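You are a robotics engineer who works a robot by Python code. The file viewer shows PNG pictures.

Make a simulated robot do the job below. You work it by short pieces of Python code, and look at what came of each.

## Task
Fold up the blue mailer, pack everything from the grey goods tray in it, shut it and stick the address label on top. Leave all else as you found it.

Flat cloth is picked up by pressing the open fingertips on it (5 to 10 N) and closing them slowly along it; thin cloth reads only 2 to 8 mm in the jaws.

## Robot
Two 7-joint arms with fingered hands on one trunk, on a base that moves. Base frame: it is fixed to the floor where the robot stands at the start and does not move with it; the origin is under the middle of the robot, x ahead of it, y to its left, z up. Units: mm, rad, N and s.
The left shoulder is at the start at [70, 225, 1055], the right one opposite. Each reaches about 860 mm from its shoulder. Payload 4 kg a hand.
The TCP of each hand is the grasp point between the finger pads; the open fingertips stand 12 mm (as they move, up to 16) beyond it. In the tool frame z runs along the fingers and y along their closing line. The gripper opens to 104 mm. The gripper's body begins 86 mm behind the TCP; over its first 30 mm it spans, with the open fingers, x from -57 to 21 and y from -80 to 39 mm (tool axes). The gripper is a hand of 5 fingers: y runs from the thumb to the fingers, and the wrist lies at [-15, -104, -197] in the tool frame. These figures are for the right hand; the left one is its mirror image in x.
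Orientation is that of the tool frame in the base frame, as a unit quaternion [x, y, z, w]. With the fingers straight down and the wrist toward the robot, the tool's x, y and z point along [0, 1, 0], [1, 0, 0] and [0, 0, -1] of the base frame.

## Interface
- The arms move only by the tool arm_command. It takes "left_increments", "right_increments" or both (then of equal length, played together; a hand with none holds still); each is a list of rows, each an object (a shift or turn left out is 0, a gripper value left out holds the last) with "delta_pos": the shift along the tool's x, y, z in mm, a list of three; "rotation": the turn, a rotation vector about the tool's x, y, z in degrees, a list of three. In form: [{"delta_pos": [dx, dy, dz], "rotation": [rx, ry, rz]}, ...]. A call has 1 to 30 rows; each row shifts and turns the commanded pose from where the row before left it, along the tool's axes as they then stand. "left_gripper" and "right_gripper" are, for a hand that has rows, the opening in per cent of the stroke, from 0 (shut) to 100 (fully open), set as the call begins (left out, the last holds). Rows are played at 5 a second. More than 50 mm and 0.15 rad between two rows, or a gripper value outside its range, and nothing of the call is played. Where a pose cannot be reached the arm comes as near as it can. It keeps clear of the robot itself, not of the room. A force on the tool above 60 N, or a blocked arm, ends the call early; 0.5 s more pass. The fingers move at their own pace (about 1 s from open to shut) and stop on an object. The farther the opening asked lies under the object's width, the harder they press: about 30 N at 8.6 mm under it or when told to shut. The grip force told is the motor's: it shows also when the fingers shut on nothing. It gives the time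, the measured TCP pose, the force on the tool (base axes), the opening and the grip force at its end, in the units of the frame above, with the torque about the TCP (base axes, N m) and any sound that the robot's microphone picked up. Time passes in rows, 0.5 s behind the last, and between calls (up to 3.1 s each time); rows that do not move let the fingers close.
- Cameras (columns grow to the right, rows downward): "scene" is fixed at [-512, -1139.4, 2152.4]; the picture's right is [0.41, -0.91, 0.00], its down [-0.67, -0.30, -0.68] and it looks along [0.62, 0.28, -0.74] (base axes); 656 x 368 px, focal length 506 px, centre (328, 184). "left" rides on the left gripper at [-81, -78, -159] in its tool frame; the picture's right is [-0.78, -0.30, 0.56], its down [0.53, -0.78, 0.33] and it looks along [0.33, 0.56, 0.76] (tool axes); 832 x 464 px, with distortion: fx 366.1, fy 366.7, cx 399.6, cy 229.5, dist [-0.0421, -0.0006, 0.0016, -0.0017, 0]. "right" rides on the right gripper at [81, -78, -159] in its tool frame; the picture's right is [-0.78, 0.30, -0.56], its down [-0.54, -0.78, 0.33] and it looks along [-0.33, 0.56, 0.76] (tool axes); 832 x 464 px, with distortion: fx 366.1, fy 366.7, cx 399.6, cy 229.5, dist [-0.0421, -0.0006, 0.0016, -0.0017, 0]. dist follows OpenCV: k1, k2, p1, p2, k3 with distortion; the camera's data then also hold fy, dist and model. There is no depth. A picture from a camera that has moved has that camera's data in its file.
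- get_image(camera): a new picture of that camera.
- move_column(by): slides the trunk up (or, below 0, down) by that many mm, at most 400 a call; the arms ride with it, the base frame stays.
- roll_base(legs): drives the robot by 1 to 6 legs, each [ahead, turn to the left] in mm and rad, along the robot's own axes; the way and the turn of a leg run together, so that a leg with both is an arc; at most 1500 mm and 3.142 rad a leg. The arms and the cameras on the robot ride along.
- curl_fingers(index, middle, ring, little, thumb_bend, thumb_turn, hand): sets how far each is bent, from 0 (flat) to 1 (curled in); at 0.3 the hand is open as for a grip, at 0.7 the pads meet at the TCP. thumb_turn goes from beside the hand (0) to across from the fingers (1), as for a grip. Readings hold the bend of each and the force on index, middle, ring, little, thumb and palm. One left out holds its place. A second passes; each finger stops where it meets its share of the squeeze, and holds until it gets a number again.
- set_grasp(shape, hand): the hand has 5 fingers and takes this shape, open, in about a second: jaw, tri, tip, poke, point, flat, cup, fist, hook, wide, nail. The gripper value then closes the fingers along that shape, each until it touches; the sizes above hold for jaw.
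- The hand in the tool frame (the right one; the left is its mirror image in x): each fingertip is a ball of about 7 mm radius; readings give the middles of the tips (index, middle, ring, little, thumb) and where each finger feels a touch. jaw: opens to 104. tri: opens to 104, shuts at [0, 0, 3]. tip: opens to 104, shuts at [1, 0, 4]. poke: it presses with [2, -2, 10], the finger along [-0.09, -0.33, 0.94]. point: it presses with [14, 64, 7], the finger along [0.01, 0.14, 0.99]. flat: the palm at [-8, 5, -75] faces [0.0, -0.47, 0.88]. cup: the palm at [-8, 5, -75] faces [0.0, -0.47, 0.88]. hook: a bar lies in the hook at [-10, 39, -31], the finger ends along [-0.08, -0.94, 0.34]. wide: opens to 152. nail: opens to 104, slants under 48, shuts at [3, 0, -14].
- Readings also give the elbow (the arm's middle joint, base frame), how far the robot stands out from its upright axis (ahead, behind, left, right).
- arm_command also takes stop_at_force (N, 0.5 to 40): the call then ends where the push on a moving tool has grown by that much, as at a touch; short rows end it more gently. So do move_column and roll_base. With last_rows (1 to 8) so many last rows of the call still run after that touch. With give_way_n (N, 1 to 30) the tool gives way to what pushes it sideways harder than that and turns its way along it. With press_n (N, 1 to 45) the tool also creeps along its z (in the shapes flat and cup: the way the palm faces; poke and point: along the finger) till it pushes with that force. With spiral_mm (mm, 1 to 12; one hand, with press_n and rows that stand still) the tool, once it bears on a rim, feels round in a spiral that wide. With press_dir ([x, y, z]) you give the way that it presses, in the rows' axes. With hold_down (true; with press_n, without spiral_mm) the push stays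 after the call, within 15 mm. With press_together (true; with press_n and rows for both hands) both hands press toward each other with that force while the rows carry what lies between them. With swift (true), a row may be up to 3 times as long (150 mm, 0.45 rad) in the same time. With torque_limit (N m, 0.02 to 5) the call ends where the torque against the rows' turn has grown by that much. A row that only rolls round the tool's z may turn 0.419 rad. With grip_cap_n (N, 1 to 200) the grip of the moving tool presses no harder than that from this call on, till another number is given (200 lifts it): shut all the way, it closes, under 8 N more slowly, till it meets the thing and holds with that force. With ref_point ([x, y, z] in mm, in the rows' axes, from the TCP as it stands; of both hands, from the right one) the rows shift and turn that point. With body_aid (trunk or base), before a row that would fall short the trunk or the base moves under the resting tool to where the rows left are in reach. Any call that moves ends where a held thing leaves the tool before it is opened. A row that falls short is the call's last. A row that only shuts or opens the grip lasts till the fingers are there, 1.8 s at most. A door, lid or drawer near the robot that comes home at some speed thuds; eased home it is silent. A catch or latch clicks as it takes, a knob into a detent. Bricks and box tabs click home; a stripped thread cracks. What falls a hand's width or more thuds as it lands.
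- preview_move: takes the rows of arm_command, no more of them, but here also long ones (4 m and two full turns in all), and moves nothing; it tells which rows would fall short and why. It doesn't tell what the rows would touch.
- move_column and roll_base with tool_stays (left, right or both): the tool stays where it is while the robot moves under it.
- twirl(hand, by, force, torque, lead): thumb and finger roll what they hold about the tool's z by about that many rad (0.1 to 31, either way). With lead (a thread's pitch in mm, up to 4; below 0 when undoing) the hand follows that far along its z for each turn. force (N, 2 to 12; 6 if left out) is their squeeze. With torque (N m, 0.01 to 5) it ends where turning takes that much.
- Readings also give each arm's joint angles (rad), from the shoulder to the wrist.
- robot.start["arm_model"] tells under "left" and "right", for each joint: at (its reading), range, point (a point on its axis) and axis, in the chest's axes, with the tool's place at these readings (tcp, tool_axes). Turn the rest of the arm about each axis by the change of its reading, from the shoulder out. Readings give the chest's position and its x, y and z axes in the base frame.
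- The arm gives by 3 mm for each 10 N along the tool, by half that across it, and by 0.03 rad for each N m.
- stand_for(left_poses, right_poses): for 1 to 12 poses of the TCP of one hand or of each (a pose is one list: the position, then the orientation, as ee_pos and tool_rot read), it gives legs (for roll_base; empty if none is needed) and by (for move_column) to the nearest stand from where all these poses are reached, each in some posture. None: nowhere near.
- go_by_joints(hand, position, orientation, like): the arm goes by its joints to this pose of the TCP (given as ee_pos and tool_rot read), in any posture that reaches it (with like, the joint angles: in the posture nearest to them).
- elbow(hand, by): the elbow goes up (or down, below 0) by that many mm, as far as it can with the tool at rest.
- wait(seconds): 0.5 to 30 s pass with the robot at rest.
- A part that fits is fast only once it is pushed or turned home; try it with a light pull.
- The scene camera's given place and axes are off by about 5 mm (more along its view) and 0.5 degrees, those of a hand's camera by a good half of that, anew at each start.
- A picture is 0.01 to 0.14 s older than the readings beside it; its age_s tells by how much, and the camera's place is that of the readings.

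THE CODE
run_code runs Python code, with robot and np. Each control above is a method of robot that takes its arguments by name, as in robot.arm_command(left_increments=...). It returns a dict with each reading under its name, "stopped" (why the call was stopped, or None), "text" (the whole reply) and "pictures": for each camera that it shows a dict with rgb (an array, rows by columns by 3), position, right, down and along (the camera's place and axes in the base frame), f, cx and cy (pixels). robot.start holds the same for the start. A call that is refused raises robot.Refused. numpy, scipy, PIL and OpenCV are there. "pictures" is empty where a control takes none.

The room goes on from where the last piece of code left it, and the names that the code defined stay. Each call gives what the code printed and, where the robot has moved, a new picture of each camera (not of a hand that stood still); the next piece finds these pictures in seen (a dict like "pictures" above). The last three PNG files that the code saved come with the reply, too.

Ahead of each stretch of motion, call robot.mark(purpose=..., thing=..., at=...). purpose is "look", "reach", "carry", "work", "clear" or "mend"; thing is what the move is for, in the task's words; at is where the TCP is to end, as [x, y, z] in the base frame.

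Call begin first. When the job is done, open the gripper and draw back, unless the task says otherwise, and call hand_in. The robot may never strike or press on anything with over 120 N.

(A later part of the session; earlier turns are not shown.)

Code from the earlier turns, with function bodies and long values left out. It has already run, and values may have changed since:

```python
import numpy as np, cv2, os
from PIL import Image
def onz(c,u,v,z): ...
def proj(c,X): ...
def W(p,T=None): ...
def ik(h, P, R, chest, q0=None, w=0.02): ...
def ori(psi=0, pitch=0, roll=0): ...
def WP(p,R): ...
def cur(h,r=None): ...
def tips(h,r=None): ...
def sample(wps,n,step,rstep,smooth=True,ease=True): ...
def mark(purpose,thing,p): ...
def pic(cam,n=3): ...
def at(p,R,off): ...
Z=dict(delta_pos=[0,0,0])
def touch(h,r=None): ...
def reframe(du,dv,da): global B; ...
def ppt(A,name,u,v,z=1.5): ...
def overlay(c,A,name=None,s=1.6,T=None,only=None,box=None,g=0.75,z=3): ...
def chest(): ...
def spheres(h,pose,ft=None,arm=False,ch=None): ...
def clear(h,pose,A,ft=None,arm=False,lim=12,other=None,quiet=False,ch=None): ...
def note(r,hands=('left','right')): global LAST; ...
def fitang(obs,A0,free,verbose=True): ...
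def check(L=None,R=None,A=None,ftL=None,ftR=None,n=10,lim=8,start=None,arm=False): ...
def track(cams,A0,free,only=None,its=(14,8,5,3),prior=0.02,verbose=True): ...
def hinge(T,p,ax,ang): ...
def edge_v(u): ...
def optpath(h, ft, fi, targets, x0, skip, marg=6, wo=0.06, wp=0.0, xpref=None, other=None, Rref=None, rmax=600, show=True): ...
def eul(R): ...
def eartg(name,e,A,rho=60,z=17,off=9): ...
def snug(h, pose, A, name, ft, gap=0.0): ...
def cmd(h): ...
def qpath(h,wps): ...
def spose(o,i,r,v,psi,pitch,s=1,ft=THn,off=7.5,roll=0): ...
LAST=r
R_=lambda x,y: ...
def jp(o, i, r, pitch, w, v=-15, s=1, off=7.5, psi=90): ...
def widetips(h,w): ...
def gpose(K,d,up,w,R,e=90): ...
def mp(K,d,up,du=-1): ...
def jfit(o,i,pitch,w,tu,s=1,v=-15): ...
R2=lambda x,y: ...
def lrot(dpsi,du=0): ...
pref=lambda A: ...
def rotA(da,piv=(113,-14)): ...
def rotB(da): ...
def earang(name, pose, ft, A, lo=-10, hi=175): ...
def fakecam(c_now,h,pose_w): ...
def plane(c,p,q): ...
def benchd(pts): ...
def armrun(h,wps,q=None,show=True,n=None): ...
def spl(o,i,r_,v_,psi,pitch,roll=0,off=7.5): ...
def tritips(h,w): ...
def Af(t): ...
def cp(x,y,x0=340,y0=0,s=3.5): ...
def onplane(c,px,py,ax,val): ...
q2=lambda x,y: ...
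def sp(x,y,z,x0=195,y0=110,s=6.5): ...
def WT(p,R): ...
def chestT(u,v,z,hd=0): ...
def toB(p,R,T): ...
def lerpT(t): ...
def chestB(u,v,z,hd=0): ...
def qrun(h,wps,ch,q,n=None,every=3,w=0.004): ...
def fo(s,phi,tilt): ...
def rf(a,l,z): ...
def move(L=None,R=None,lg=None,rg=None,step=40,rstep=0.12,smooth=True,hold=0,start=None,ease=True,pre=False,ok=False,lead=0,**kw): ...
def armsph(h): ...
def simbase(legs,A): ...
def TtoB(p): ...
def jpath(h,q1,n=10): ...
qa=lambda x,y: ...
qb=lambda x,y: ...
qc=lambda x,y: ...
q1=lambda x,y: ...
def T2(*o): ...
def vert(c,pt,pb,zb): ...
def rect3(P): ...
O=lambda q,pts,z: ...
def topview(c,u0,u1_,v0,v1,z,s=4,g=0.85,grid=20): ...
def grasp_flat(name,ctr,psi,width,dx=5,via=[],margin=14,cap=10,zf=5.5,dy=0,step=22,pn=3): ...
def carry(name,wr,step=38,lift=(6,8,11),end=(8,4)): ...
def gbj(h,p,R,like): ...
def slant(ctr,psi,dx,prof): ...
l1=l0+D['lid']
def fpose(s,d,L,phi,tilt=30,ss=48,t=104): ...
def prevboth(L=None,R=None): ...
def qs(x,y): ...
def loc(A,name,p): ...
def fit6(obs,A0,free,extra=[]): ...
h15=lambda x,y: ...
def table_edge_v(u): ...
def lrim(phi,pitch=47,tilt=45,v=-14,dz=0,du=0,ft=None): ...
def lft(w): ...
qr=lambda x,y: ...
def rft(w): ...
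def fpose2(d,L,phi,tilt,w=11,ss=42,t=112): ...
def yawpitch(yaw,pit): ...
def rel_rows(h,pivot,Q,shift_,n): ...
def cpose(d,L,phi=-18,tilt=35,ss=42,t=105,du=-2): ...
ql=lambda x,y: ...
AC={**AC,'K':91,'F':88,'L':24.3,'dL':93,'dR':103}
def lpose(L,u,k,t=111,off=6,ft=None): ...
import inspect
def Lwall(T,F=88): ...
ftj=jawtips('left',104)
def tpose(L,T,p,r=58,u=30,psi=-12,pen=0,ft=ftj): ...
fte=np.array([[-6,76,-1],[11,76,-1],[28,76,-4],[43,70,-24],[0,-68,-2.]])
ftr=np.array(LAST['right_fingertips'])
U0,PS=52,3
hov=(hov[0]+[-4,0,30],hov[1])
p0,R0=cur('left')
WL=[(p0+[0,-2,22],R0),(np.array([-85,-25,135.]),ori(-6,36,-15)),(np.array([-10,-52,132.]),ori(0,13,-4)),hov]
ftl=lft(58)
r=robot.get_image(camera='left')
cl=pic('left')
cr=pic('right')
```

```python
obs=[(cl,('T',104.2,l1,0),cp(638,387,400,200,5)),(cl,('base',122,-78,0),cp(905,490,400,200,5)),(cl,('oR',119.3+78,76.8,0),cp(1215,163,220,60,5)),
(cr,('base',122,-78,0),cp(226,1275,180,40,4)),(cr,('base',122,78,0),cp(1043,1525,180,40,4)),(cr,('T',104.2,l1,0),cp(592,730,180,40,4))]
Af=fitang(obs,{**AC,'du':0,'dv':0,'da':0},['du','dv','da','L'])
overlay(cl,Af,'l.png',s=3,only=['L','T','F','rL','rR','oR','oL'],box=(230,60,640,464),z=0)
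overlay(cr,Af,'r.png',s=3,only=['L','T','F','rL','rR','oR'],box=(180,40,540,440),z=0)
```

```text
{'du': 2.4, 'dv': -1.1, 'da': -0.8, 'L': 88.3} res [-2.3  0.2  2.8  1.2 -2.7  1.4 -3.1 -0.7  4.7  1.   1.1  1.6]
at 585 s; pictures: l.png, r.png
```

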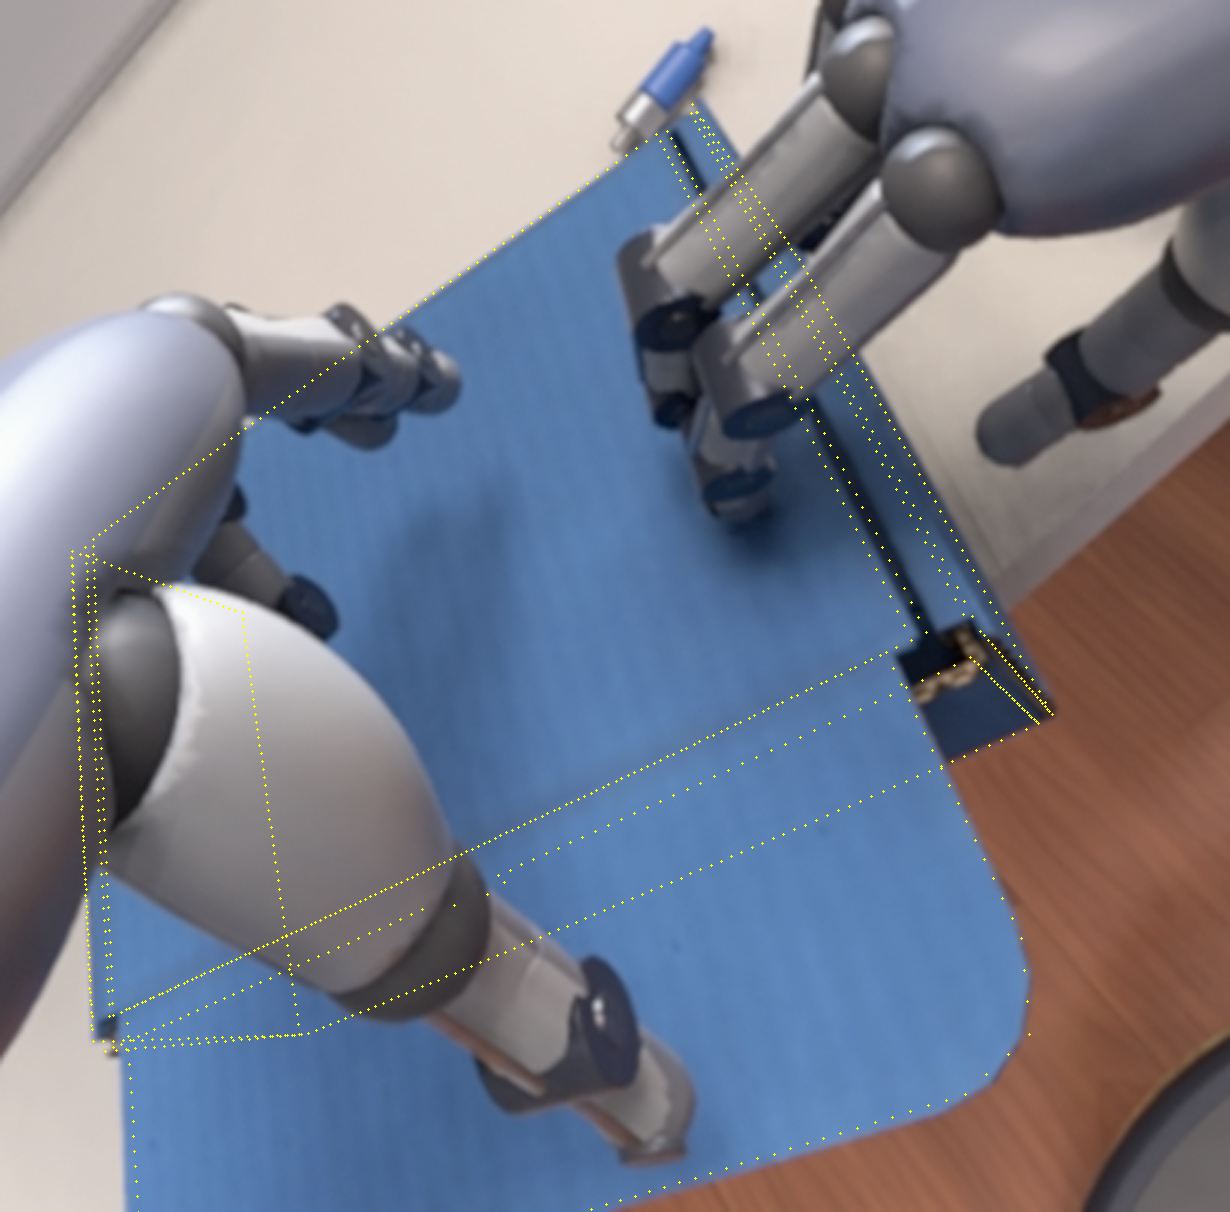

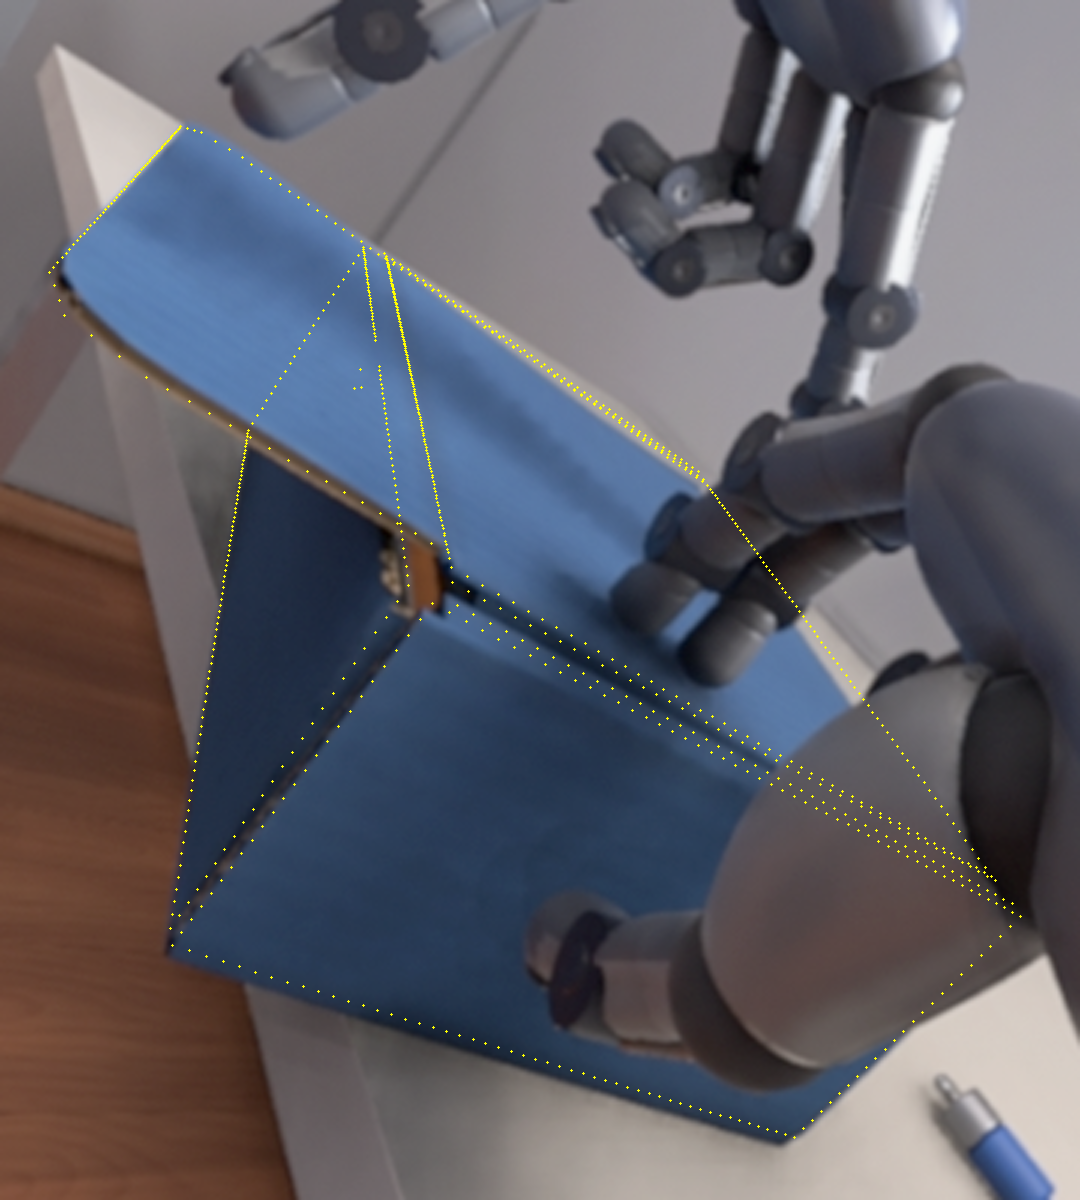

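```python
reframe(2.2,-1.3,-0.7);AC['L']=88
def showtips(c,name,box,s,hs=('left','right'),A=None,only=None,z=0):
    im=overlay(c,A or AC,None,s=s,only=only or ['L','T','F','rR','oR'],box=box,z=z)
    for h in hs:
        for t in tips(h):
            Xw=W(t[None]);d=np.linalg.norm(Xw[0]-c['position']);u,v=(proj(c,Xw)[0]-box[:2]+.5)*s-.5
            if abs(u)<5000 and abs(v)<5000: cv2.circle(im,(int(u),int(v)),int(7*366/d*s),(255,0,0),1)
    Image.fromarray(im).save(name)
showtips(cl,'l.png',(330,100,640,464),3.5);showtips(cr,'r.png',(230,40,540,440),3)
print(tips('right').round(1),tips('left').round(1))
```

```text
frame [649.5  54.8 780. ] -26.67
[[ 90.5 -32.4  91.7]
 [ 95.4 -14.5  89.5]
 [167.3 -11.  116.3]
 [175.1   0.4 120.5]
 [141.1 -31.9  50.9]] [[  48.1    6.8  125.3]
 [  28.8   10.6  121.8]
 [  16.6  -56.1  145.1]
 [   6.2  -63.4  157.2]
 [  48.7 -130.7  123. ]]
at 585 s; pictures: l.png, r.png
```

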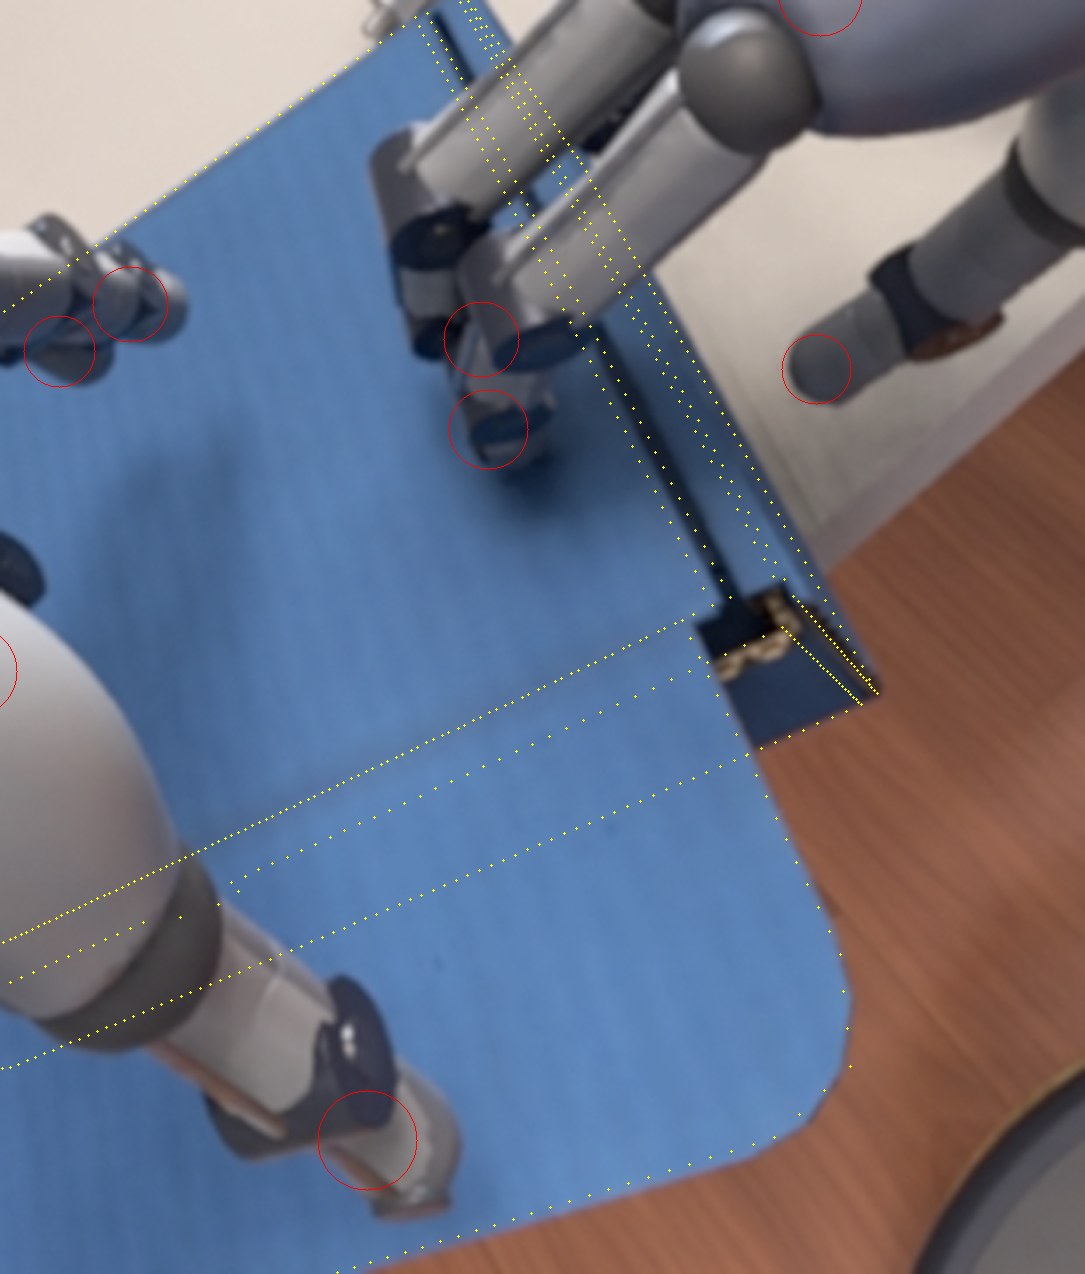

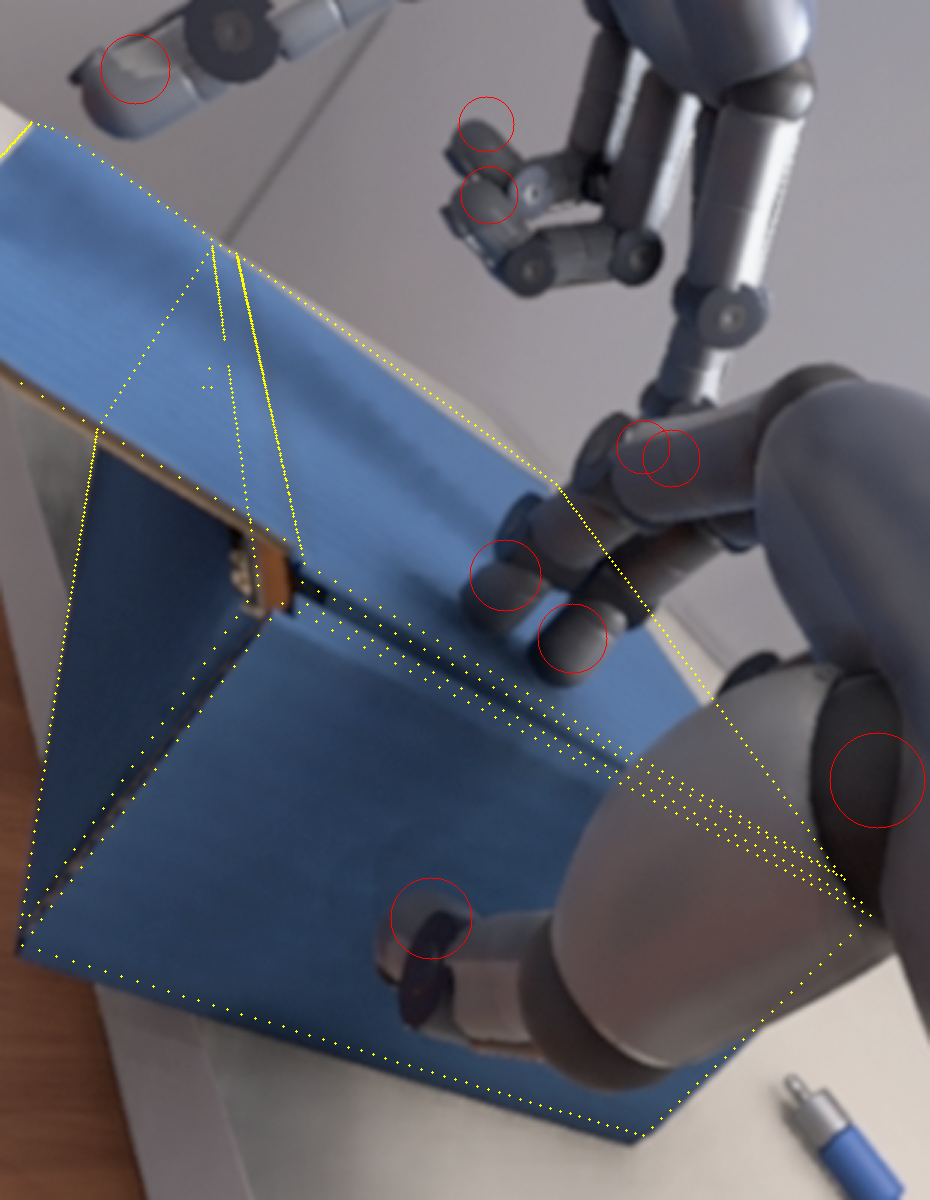

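```python
mark('reach','blue mailer',tpose(88,0,2,r=56,u=U0,psi=PS)[0])
r=note(robot.set_grasp(shape='jaw',hand='left'))
print(r['left_fingertips'],r['left_bend'])
land=tpose(88,3,3,r=56,u=U0,psi=PS,pen=-2);print(land[0].round(1),(ftj@land[1].T+land[0]).round(1))
r=move(L=[land],step=10,stop_at_force=5,ok=True)
touch('left');touch('right');print(tips('left').round(1))
Rr=ori(86,40,0);rimR=at((118.7,-4,88),Rr,rft(50)[0]);print(rimR[0].round(1),(rft(50)@Rr.T+rimR[0]).round(1))
p0,R0=cur('right')
WR=[(p0+[6,5,7],R0),(rimR[0]+[-2,-4,10],Rr),rimR]
move(R=WR,step=12,rstep=0.06,pre=True)
qrun('right',[cur('right')]+WR,chest(),np.array(LAST['right_joint angles']),n=6,every=2)
```

```text
t 586.2 stopped: None
   left box [ 44.7 -64.6 122.7] F [ 0.2  0.7 -0.5] w 97.0 ff [0.1, 0.0, 0.1, 0.0, 0.0, 0.0]
   right box [120.  -28.2  73.1] F [-0.4  0.   1.9] w 48.6 ff [0.0, 1.9, 0.0, 0.1, 0.0, 0.1]
   > stops so far: 1, the hardest at 63 N
[[-5.4, 59.0, 2.8], [10.7, 60.1, 4.2], [28.1, 55.9, 1.2], [41.6, 53.3, -16.8], [0.1, -59.0, 1.7]] [0.3, 0.3, 0.32, 0.36, 0.35, 0.97]
[ 48.9 -70.2  94.5] [[  51.8  -10.9   93.6]
 [  34.8  -11.8   93.4]
 [  18.3  -11.8   97.6]
 [   4.   -16.7  115.4]
 [  52.  -130.    89.3]]
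t 587.9 stopped: None
   left box [ 49.2 -69.9  95.1] F [-0.5 -0.   1. ] w 96.8 ff [0.0, 0.1, 0.0, 0.0, 0.9, 0.1]
   right box [120.1 -28.6  71.4] F [ 0.   0.4 -0.3] w 48.9 ff [0.1, 0.4, 0.0, 0.1, 0.0, 0.0]
   > stops so far: 1, the hardest at 63 N
T at [  52.4 -129.2   84.4] off [ 0.1 -0.6 -6.1]
no touch
[[  52.2  -10.6   95. ]
 [  35.2  -10.3   93.9]
 [  19.6  -12.5   96.9]
 [   4.4  -19.4  115. ]
 [  52.3 -128.6   90.5]]
[146.    2.1  70.6] [[118.7  -4.   88. ]
 [119.5  12.8  88.5]
 [190.5  24.9 115.6]
 [196.1  35.6 118.1]
 [168.5   0.9  47.7]]
5 rows: ['right hand would fall short: row 4 (row 4: joint 3, 7 at its end (1 is at the shoulder); short by 5.0 mm and 0.017 rad; another posture of the arm reaches the last pose; with body_aid the robot looks for a place from which the rows are in reach)']
  [120. -29.  71.] [ 1.04  1.07 -2.02  2.01 -1.92 -0.43  2.81] 0 0 elb [568. -64. 351.] wr [326. -49. 156.]
  [131. -19.  79.] [ 1.18  1.08 -2.15  2.   -2.   -0.48  2.93] 0 0 elb [567. -55. 372.] wr [337. -34. 164.]
  [141.  -6.  81.] [ 1.5   0.94 -2.55  1.94 -1.95 -0.69  3.  ] 0 0 elb [532. -17. 416.] wr [349. -10. 164.]
  [146.   2.  71.] [ 1.49  0.92 -2.57  1.89 -1.96 -0.72  3.  ] 1 2 elb [526. -13. 413.] wr [353.  -4. 155.]
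at 588 s; pictures: scene, left
```

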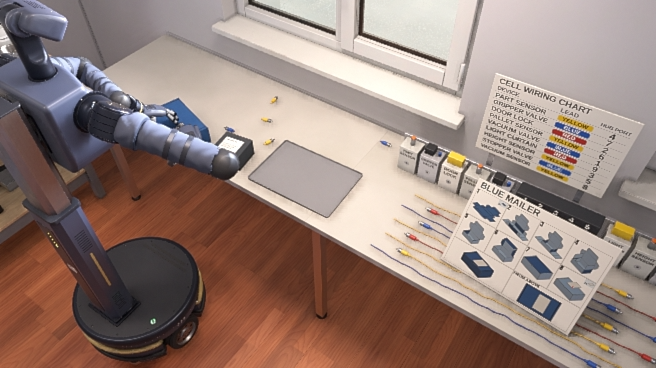

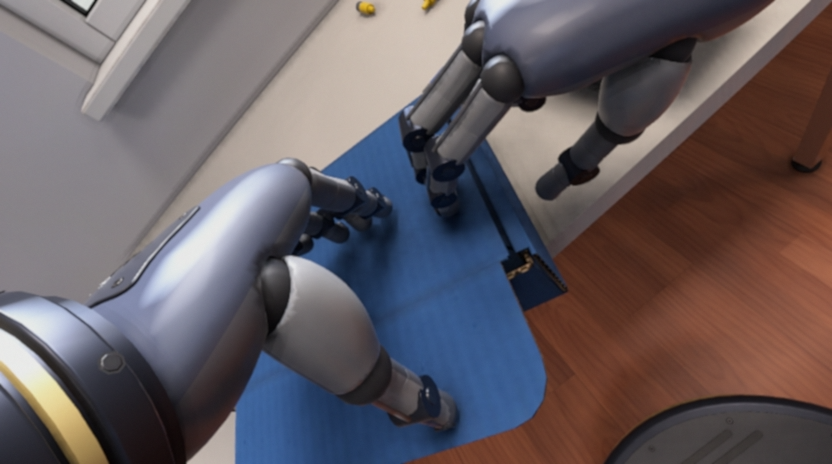

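```python
q0=np.array(LAST['right_joint angles']);print(q0)
for psi in (78,82,86):
  for pit in (32,36,40):
    for v in (-14,):
        Rr=ori(psi,pit,0);w=at((118,v,88),Rr,rft(50)[0])
        q=q0.copy()
        P,Rs=sample([cur('right'),w],6,40,0.12,ease=False)
        for i in range(len(P)): q,e1,e2,pts=ik('right',*WP(P[i],Rs[i]),chest(),q,w=0.004)
        print(psi,pit,v,q.round(2),round(e1),round(e2),(rft(50)@Rr.T+w[0])[1].round(1))
```

```text
[ 0.843  1.096 -1.773  2.012 -2.087 -0.34   2.925]
78 32 -14 [ 1.07  1.16 -1.96  2.07 -1.81 -0.24  2.75] 0 0 [121.    2.5  88.4]
78 36 -14 [ 1.1   1.14 -2.04  2.03 -1.92 -0.37  2.85] 0 0 [121.1   2.5  88.4]
78 40 -14 [ 1.09  1.12 -2.07  1.99 -1.99 -0.49  2.9 ] 0 0 [121.1   2.5  88.5]
82 32 -14 [ 1.33  1.09 -2.25  2.03 -1.95 -0.34  2.95] 0 0 [119.9   2.7  88.4]
82 36 -14 [ 1.29  1.08 -2.25  1.99 -2.02 -0.45  2.99] 0 0 [119.9   2.7  88.4]
82 40 -14 [ 1.28  1.06 -2.29  1.95 -2.04 -0.57  3.  ] 0 0 [119.9   2.7  88.5]
86 32 -14 [ 1.57  0.95 -2.56  1.99 -1.92 -0.51  3.  ] 0 0 [118.7   2.8  88.4]
86 36 -14 [ 1.53  0.94 -2.57  1.95 -1.95 -0.62  3.  ] 0 0 [118.7   2.8  88.4]
86 40 -14 [ 1.48  0.92 -2.57  1.91 -1.97 -0.72  3.  ] 0 1 [118.8   2.8  88.5]
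at 588 s; pictures: none, as the robot has not moved
```

```python
Rr=ori(80,38,0);rimR=at((117.8,-13,89),Rr,rft(50)[0])
p0,R0=cur('right')
WR=[(p0+[7,4,6],R0),(rimR[0]+[-3,-2,7],Rr),rimR]
if move(R=WR,step=12,rstep=0.06,pre=True):
    mark('reach','blue mailer',rimR[0])
    r=move(R=WR,step=12,rstep=0.06)
    touch('right');touch('left');print(tips('right').round(1),r['right_joint angles'])
    cl=pic('left');cr=pic('right')
    showtips(cl,'l.png',(380,80,620,330),4.5);showtips(cr,'r.png',(230,120,560,440),3.5)
```

```text
4 rows: ['every row is in reach']
t 592.6 stopped: None
   left box [ 48.4 -70.6  93.9] F [ 0.  -0.1  0.4] w 97.5 ff [0.0, 0.0, 0.1, 0.1, 0.5, 0.1]
   right box [146.3 -10.3  73.9] F [-0.6 -0.4  0.4] w 51.3 ff [0.0, 0.1, 0.0, 0.0, 0.0, 0.1]
   > stops so far: 1, the hardest at 63 N
no touch
T at [  51.1 -131.2   82.4] off [-0.4 -1.9 -6.9]
[[116.3 -14.7  91.7]
 [119.1   2.3  91. ]
 [190.2   7.4 113.9]
 [196.2  17.3 117. ]
 [171.5 -14.5  50.2]] [1.098, 1.127, -2.04, 1.991, -2.1, -0.417, 3.016]
at 595 s; pictures: scene, right, l.png, r.png
```

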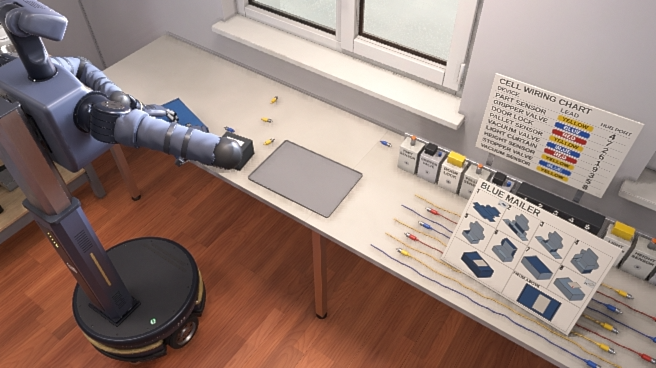

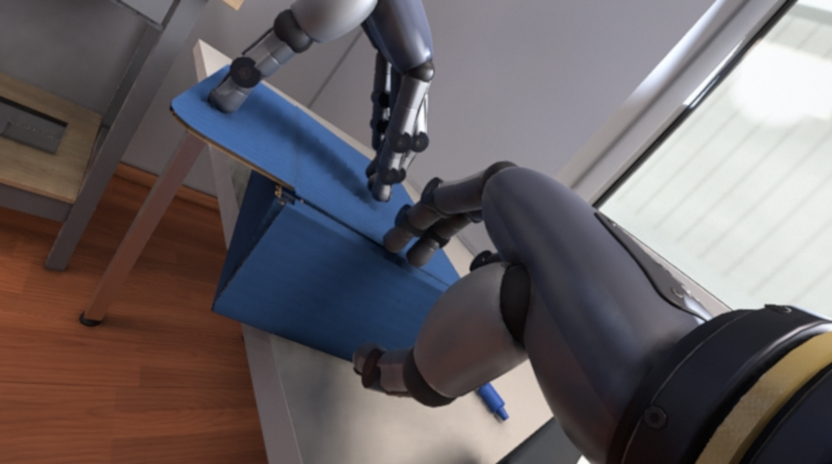

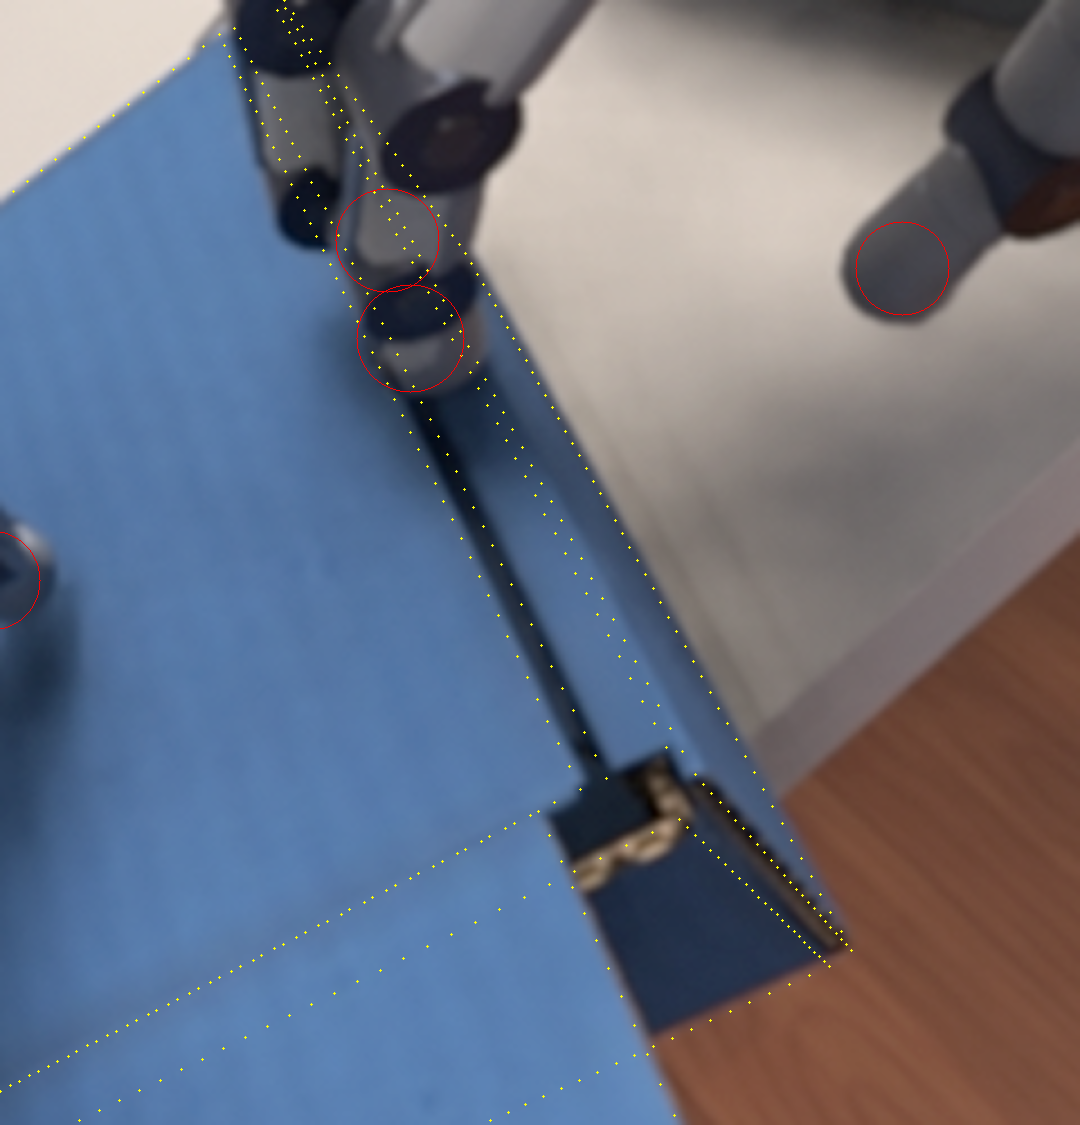

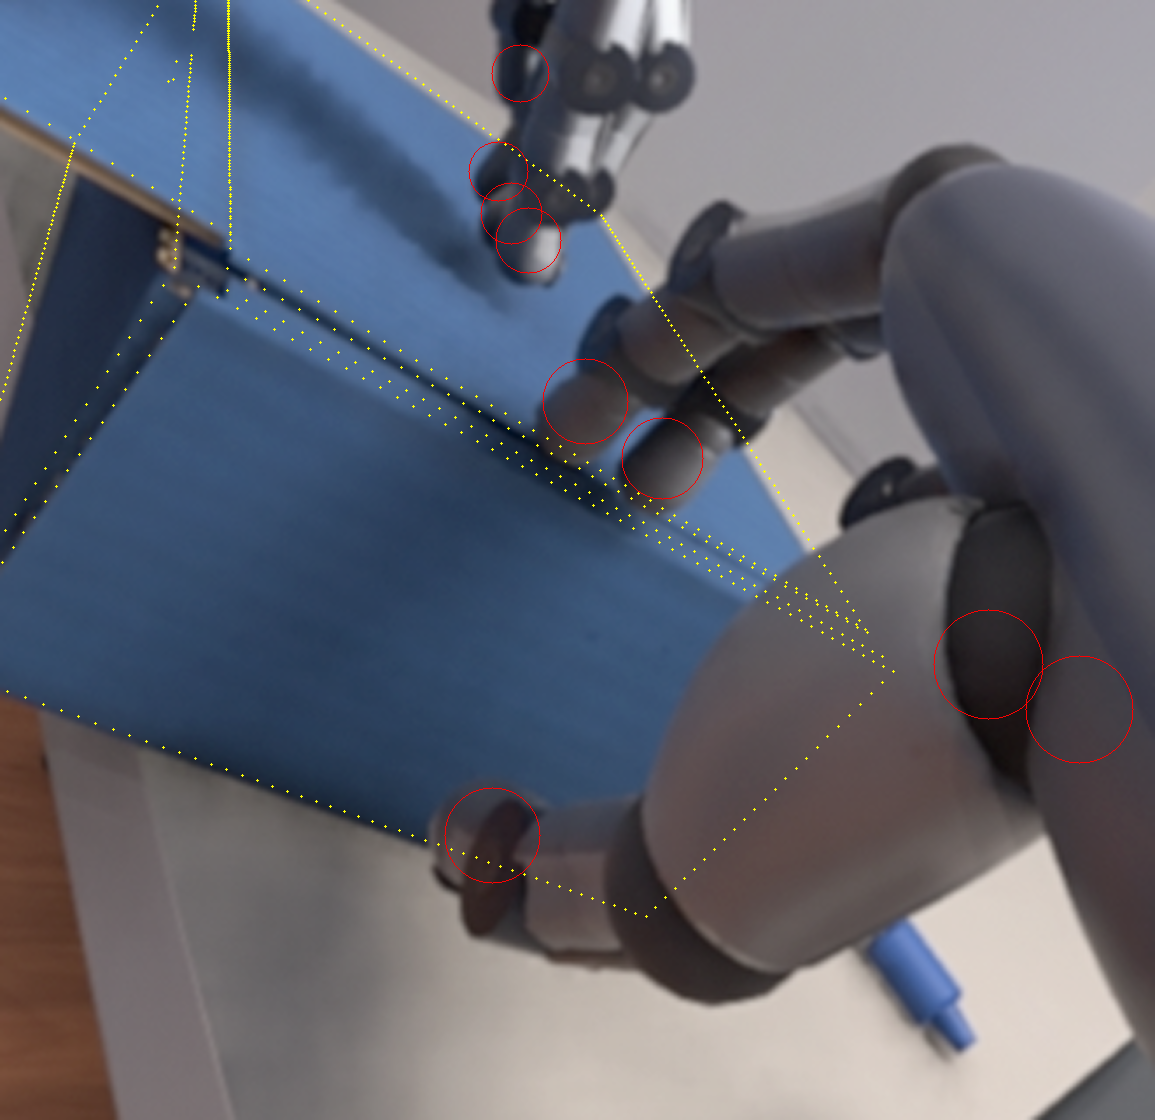

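```python
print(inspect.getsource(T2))
for n,a,b in (('DIP',(420,310),(598,333)),('PIP',(455,140),(698,250))):
    print(n,T2(cl,cp(*a,380,80,4.5),cr,cp(*b,230,120,3.5)))
for n,a,z in (('idx DIP inner',(363,310),103),('mid DIP inner',(278,215),103),('idx PIP inner',(335,100),125),('mid PIP inner',(230,20),125),('idx tip inner',(378,360),90),('idx tip outer',(485,340),90),('rim in',(620,772),79.5),('rim out',(692,740),79.5),('lid edge',(585,775),80)):
    print(n,onz(cl,*cp(*a,380,80,4.5),z))
print(tips('right').round(1),cur('right')[0],cmd('right')[0],np.round(eul(cur('right')[1]),1))
```

```text
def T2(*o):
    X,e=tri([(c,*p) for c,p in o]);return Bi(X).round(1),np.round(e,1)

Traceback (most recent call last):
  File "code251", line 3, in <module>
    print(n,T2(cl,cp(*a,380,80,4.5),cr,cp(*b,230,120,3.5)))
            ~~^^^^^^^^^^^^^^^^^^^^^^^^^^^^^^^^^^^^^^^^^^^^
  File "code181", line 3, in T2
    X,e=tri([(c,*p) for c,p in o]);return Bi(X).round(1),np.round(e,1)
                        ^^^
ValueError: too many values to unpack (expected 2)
at 595 s; pictures: none, as the robot has not moved
```

```python
for n,a,b in (('DIP',(420,310),(598,333)),('PIP',(455,140),(698,250))):
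    print(n,T2((cl,cp(*a,380,80,4.5)),(cr,cp(*b,230,120,3.5))))
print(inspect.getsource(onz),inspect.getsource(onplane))
for n,a,z in (('idx DIP inner',(363,310),103),('mid DIP inner',(278,215),103),('idx PIP inner',(335,100),125),('mid PIP inner',(230,20),125),('idx tip inner',(378,360),90),('idx tip outer',(485,340),90),('rim in',(620,772),79.5),('rim out',(692,740),79.5),('lid edge',(585,775),80)):
    print(n,np.round(onplane(cl,*cp(*a,380,80,4.5),2,z),1))
print(tips('right').round(1),cur('right')[0],cmd('right')[0],np.round(eul(cur('right')[1]),1))
```

```text
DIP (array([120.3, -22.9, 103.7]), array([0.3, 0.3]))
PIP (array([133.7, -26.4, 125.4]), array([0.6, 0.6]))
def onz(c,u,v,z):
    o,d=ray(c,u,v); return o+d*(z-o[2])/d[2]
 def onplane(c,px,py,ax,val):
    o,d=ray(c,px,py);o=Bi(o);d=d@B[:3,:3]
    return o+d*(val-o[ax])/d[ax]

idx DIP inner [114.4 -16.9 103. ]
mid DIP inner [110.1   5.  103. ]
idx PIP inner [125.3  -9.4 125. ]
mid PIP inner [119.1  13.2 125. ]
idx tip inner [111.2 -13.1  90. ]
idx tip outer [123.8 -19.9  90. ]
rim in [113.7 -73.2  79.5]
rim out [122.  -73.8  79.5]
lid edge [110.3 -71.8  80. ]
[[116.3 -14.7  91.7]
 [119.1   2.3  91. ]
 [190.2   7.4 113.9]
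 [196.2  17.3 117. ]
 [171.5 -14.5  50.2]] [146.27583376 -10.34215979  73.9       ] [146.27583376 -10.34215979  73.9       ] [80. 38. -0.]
at 595 s; pictures: none, as the robot has not moved
```

```python
mark('work','blue mailer',cur('right')[0]+[2,0,-8])
R0=cur('right')[1];dv=[float(v) for v in R0.T@np.array([0,0,-1.])]
rows=[dict(delta_pos=[float(v) for v in R0.T@np.array([2.2,0,0])])]+[Z]*7
r=note(robot.arm_command(right_increments=rows,press_n=32,press_dir=dv,hold_down=True))
touch('right');touch('left');print(tips('right').round(1),r['right_joint angles'])
cl=pic('left');cr=pic('right')
showtips(cl,'l.png',(380,80,620,330),4.5);showtips(cr,'r.png',(140,60,560,440),3)
```

```text
t 597.1 stopped: None
   left box [ 49.6 -72.8  94.8] F [ 0.8 -0.   0.1] w 100.1 ff [0.1, 0.0, 0.1, 0.0, 0.6, 0.1]
   right box [148.9  -9.9  65.3] F [ 7.6 -2.4 33.2] w 54.8 ff [6.2, 29.7, 0.0, 0.0, 0.1, 0.1]
   > stops so far: 1, the hardest at 63 N
I at [115.8 -14.1  80.7] off [-3.1  1.3 -4.5]
M at [ 1.155e+02 -1.000e-01  8.040e+01] off [-5.4 -4.1 -7.2]
T at [  52.4 -133.3   83.3] off [-0.3 -1.8 -6.7]
[[118.8 -15.4  85.2]
 [120.9   4.   87.6]
 [195.3   7.1 102.7]
 [201.5  16.9 105.6]
 [172.5 -13.5  40. ]] [1.059, 1.094, -2.058, 1.92, -2.138, -0.541, 3.028]
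at 598 s; pictures: scene, right, l.png, r.png
```

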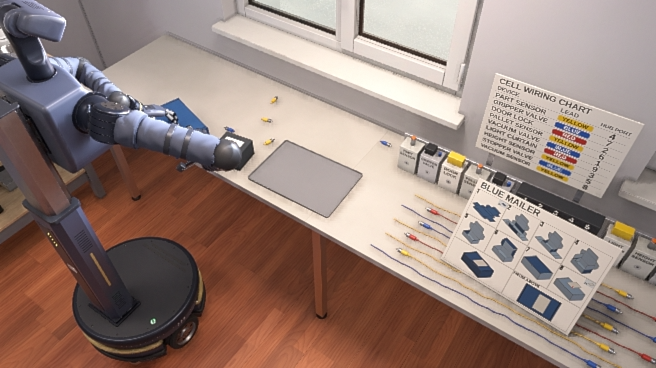

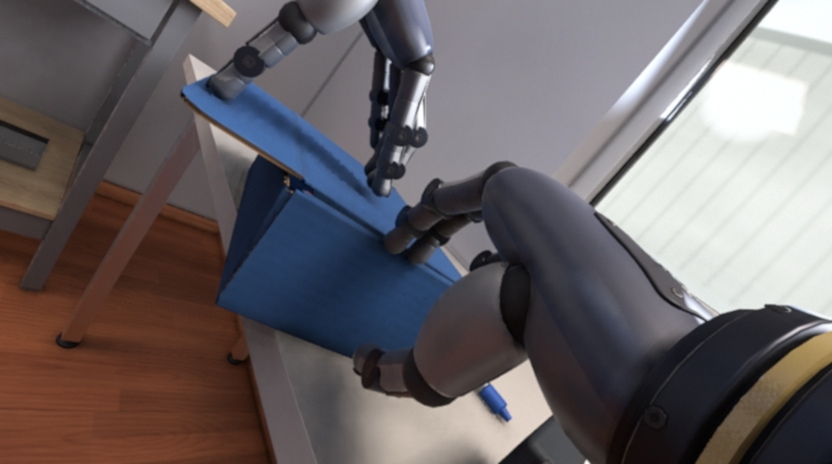

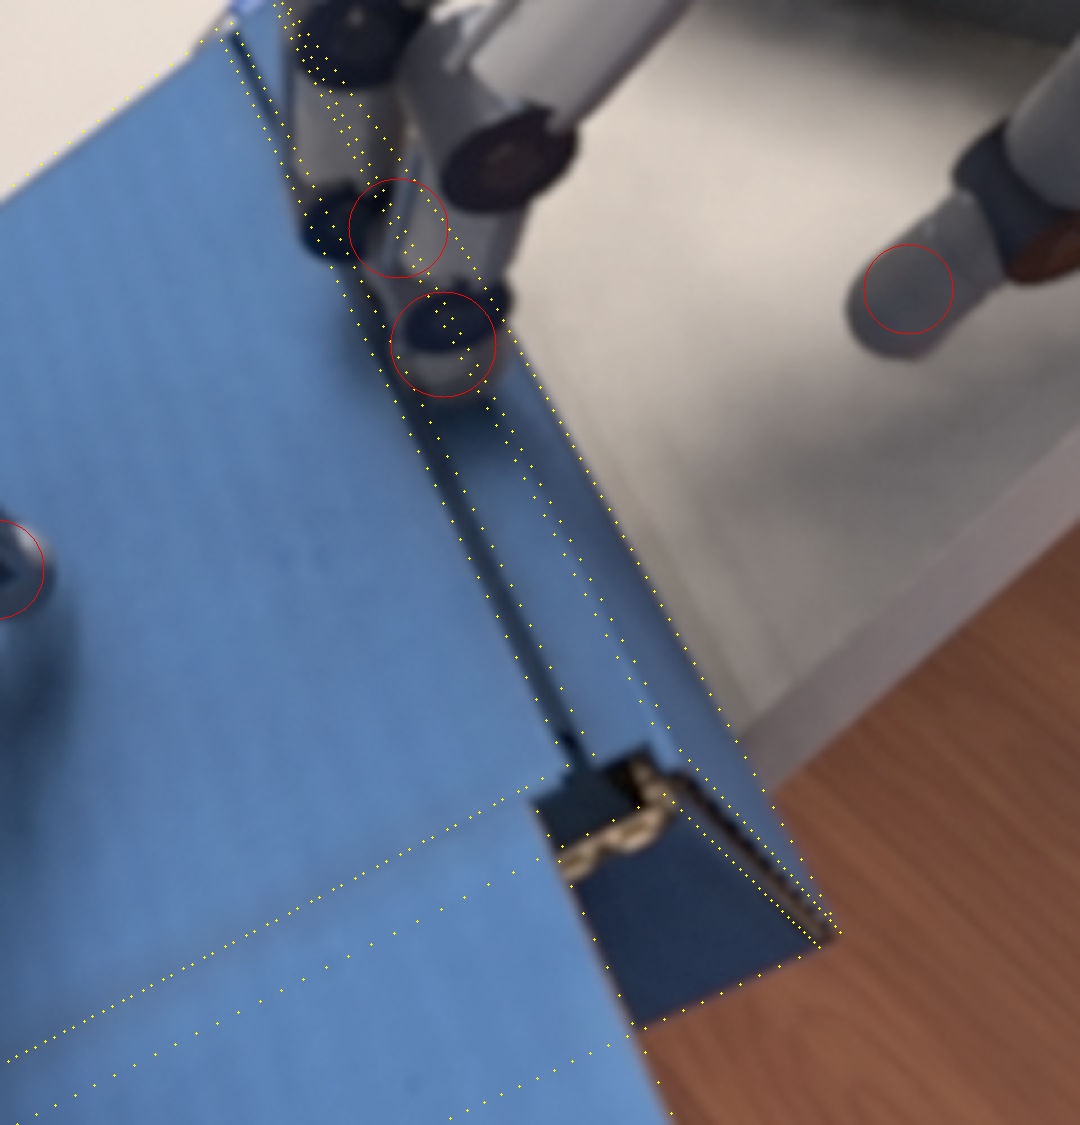

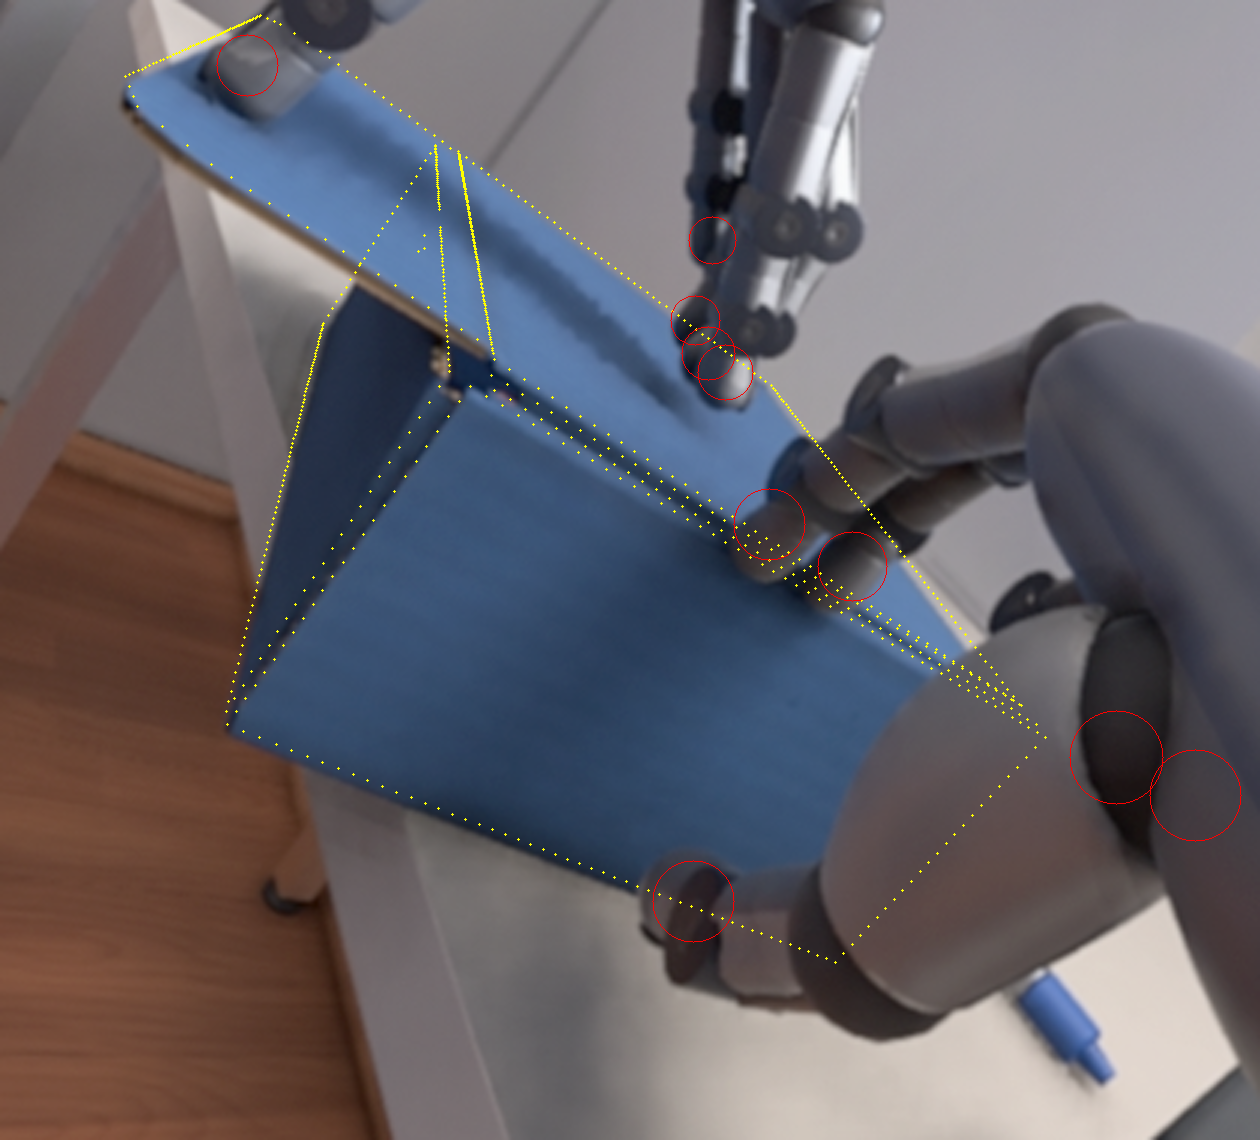

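```python
def rr(L,T,p): return 58-8*np.radians(max(0,L+T-90-p))
def tp_(L,T,p,pen=0,dr=0): return tpose(L,T,p,r=rr(L,T,p)+dr,u=U0,psi=PS,pen=pen)
seqA=[(87,20,13),(85.5,40,20),(83,55,24),(78.5,70,26),(73,80,26),(67,87,26),(61,93,26),(58,100,26),(58,107,26)]
WA=[tp_(*s) for s in seqA]
q=np.array(LAST['left_joint angles']);ftr=np.array(LAST['right_fingertips'])
for s,w in zip(seqA,WA):
    A={**AC,'L':s[0],'T':s[1]}
    q,e1,e2,pts=ik('left',*WP(*w),chest(),q,w=0.004)
    res=clear('left',w,A,ftj,lim=10,quiet=True,other=spheres('right',cur('right'),ftr))
    t=ftj@w[1].T+w[0]
    print(s,round(rr(*s)),w[0].round(),'th',t[4].round(),'idx',t[0].round(),'tip',ppt(A,'T',30,l1+70,0).round(),q.round(2),'|',' '.join('%s/%s:%.0f'%(a,b,d) for (a,b),d in sorted(res.items(),key=lambda x:x[1])[:5]))
move(L=WA[:6],step=8,rstep=0.06,pre=True)
```

```text
(87, 20, 13) 57 [ 49. -73.  89.] th [  52. -131.   74.] idx [ 52. -14.  98.] tip [  30. -140.   62.] [ 0.82  0.44 -1.69  2.27 -0.1  -1.65  1.49] | Ttip/T:1 T/T:9 Mtip/L:9 Itip/L:10
(85.5, 40, 20) 56 [ 49. -68.  83.] th [  52. -124.   61.] idx [ 52. -11. 100.] tip [  30. -130.   46.] [ 0.44  0.45 -1.43  2.25 -0.44 -1.5   1.22] | Ttip/T:1 Mtip/L:8 Itip/L:9 T/T:9
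(83, 55, 24) 55 [ 49. -62.  84.] th [  52. -116.   58.] idx [ 52.  -6. 104.] tip [  30. -120.   41.] [ 0.29  0.44 -1.32  2.23 -0.57 -1.39  1.14] | Ttip/T:0 T/T:9 Mtip/L:10
(78.5, 70, 26) 53 [ 49. -53.  91.] th [  52. -106.   63.] idx [ 52.   2. 114.] tip [  30. -108.   45.] [ 0.15  0.39 -1.18  2.22 -0.62 -1.29  1.02] | Ttip/T:1 T/T:9
(73, 80, 26) 53 [ 49. -46. 103.] th [ 52. -99.  75.] idx [ 52.   9. 125.] tip [  30. -100.   56.] [ 0.04  0.3  -1.03  2.23 -0.62 -1.23  0.85] | Ttip/T:0 T/T:9
(67, 87, 26) 53 [ 49. -40. 117.] th [ 52. -93.  89.] idx [ 52.  15. 140.] tip [ 30. -93.  70.] [ 0.01  0.25 -0.98  2.25 -0.59 -1.23  0.76] | Ttip/T:1 T/T:9 Ttip/F:10
(61, 93, 26) 53 [ 49. -34. 131.] th [ 52. -87. 103.] idx [ 52.  21. 154.] tip [ 30. -87.  84.] [ 0.04  0.22 -0.96  2.27 -0.56 -1.27  0.72] | Ttip/T:1 T/T:9
(58, 100, 26) 52 [ 49. -27. 137.] th [ 52. -80. 109.] idx [ 52.  28. 159.] tip [ 30. -79.  89.] [ 0.07  0.21 -0.96  2.26 -0.54 -1.29  0.71] | Ttip/T:0 T/T:8
(58, 107, 26) 51 [ 49. -21. 135.] th [ 52. -74. 107.] idx [ 52.  34. 157.] tip [ 30. -71.  86.] [ 0.09  0.21 -0.96  2.24 -0.53 -1.29  0.72] | Ttip/T:0 T/T:8
12 rows: ['every row is in reach']
at 598 s; pictures: scene
```

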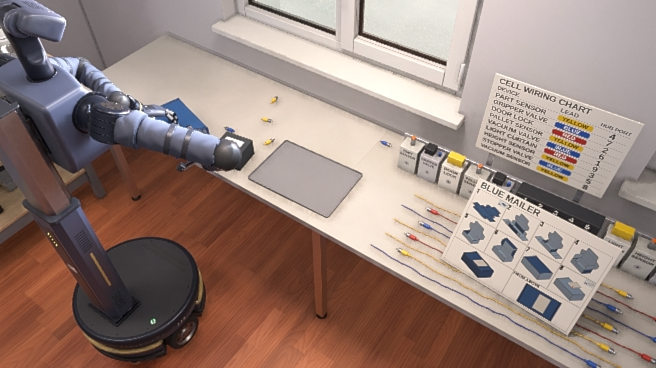

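```python
mark('work','blue mailer',WA[3][0])
r=move(L=WA[:4],step=6,rstep=0.04,stop_at_force=18,ok=True)
touch('left');touch('right');print(tips('left').round(1))
cl=pic('left');cr=pic('right');A={**AC,'L':78.5,'T':70}
showtips(cl,'l.png',(230,60,700,464),2.6,A=A);showtips(cr,'r.png',(140,20,560,440),2.8,A=A)
```

```text
t 601.0 stopped: None
   left box [ 48.9 -57.6  92.3] F [-0.1 -8.   3.8] w 95.6 ff [0.1, 0.0, 0.0, 0.0, 7.4, 0.0]
   right box [144.8 -11.1  66. ] F [ 3.  -1.2 31.8] w 52.5 ff [6.4, 25.7, 0.0, 0.1, 0.1, 0.0]
   > stops so far: 1, the hardest at 63 N
T at [  51.3 -109.8   60.5] off [-1.2  3.5 -5.7]
I at [116.7 -14.4  79.7] off [ 0.1 -0.1 -4. ]
M at [112.9   0.4  79.9] off [-4.5 -2.3 -6.2]
[[  52.3   -2.8  114.8]
 [  35.2   -2.1  114.1]
 [  19.7   -5.3  116.3]
 [   3.7  -16.3  132.2]
 [  52.5 -113.3   66.3]]
at 603 s; pictures: scene, left, l.png, r.png
```

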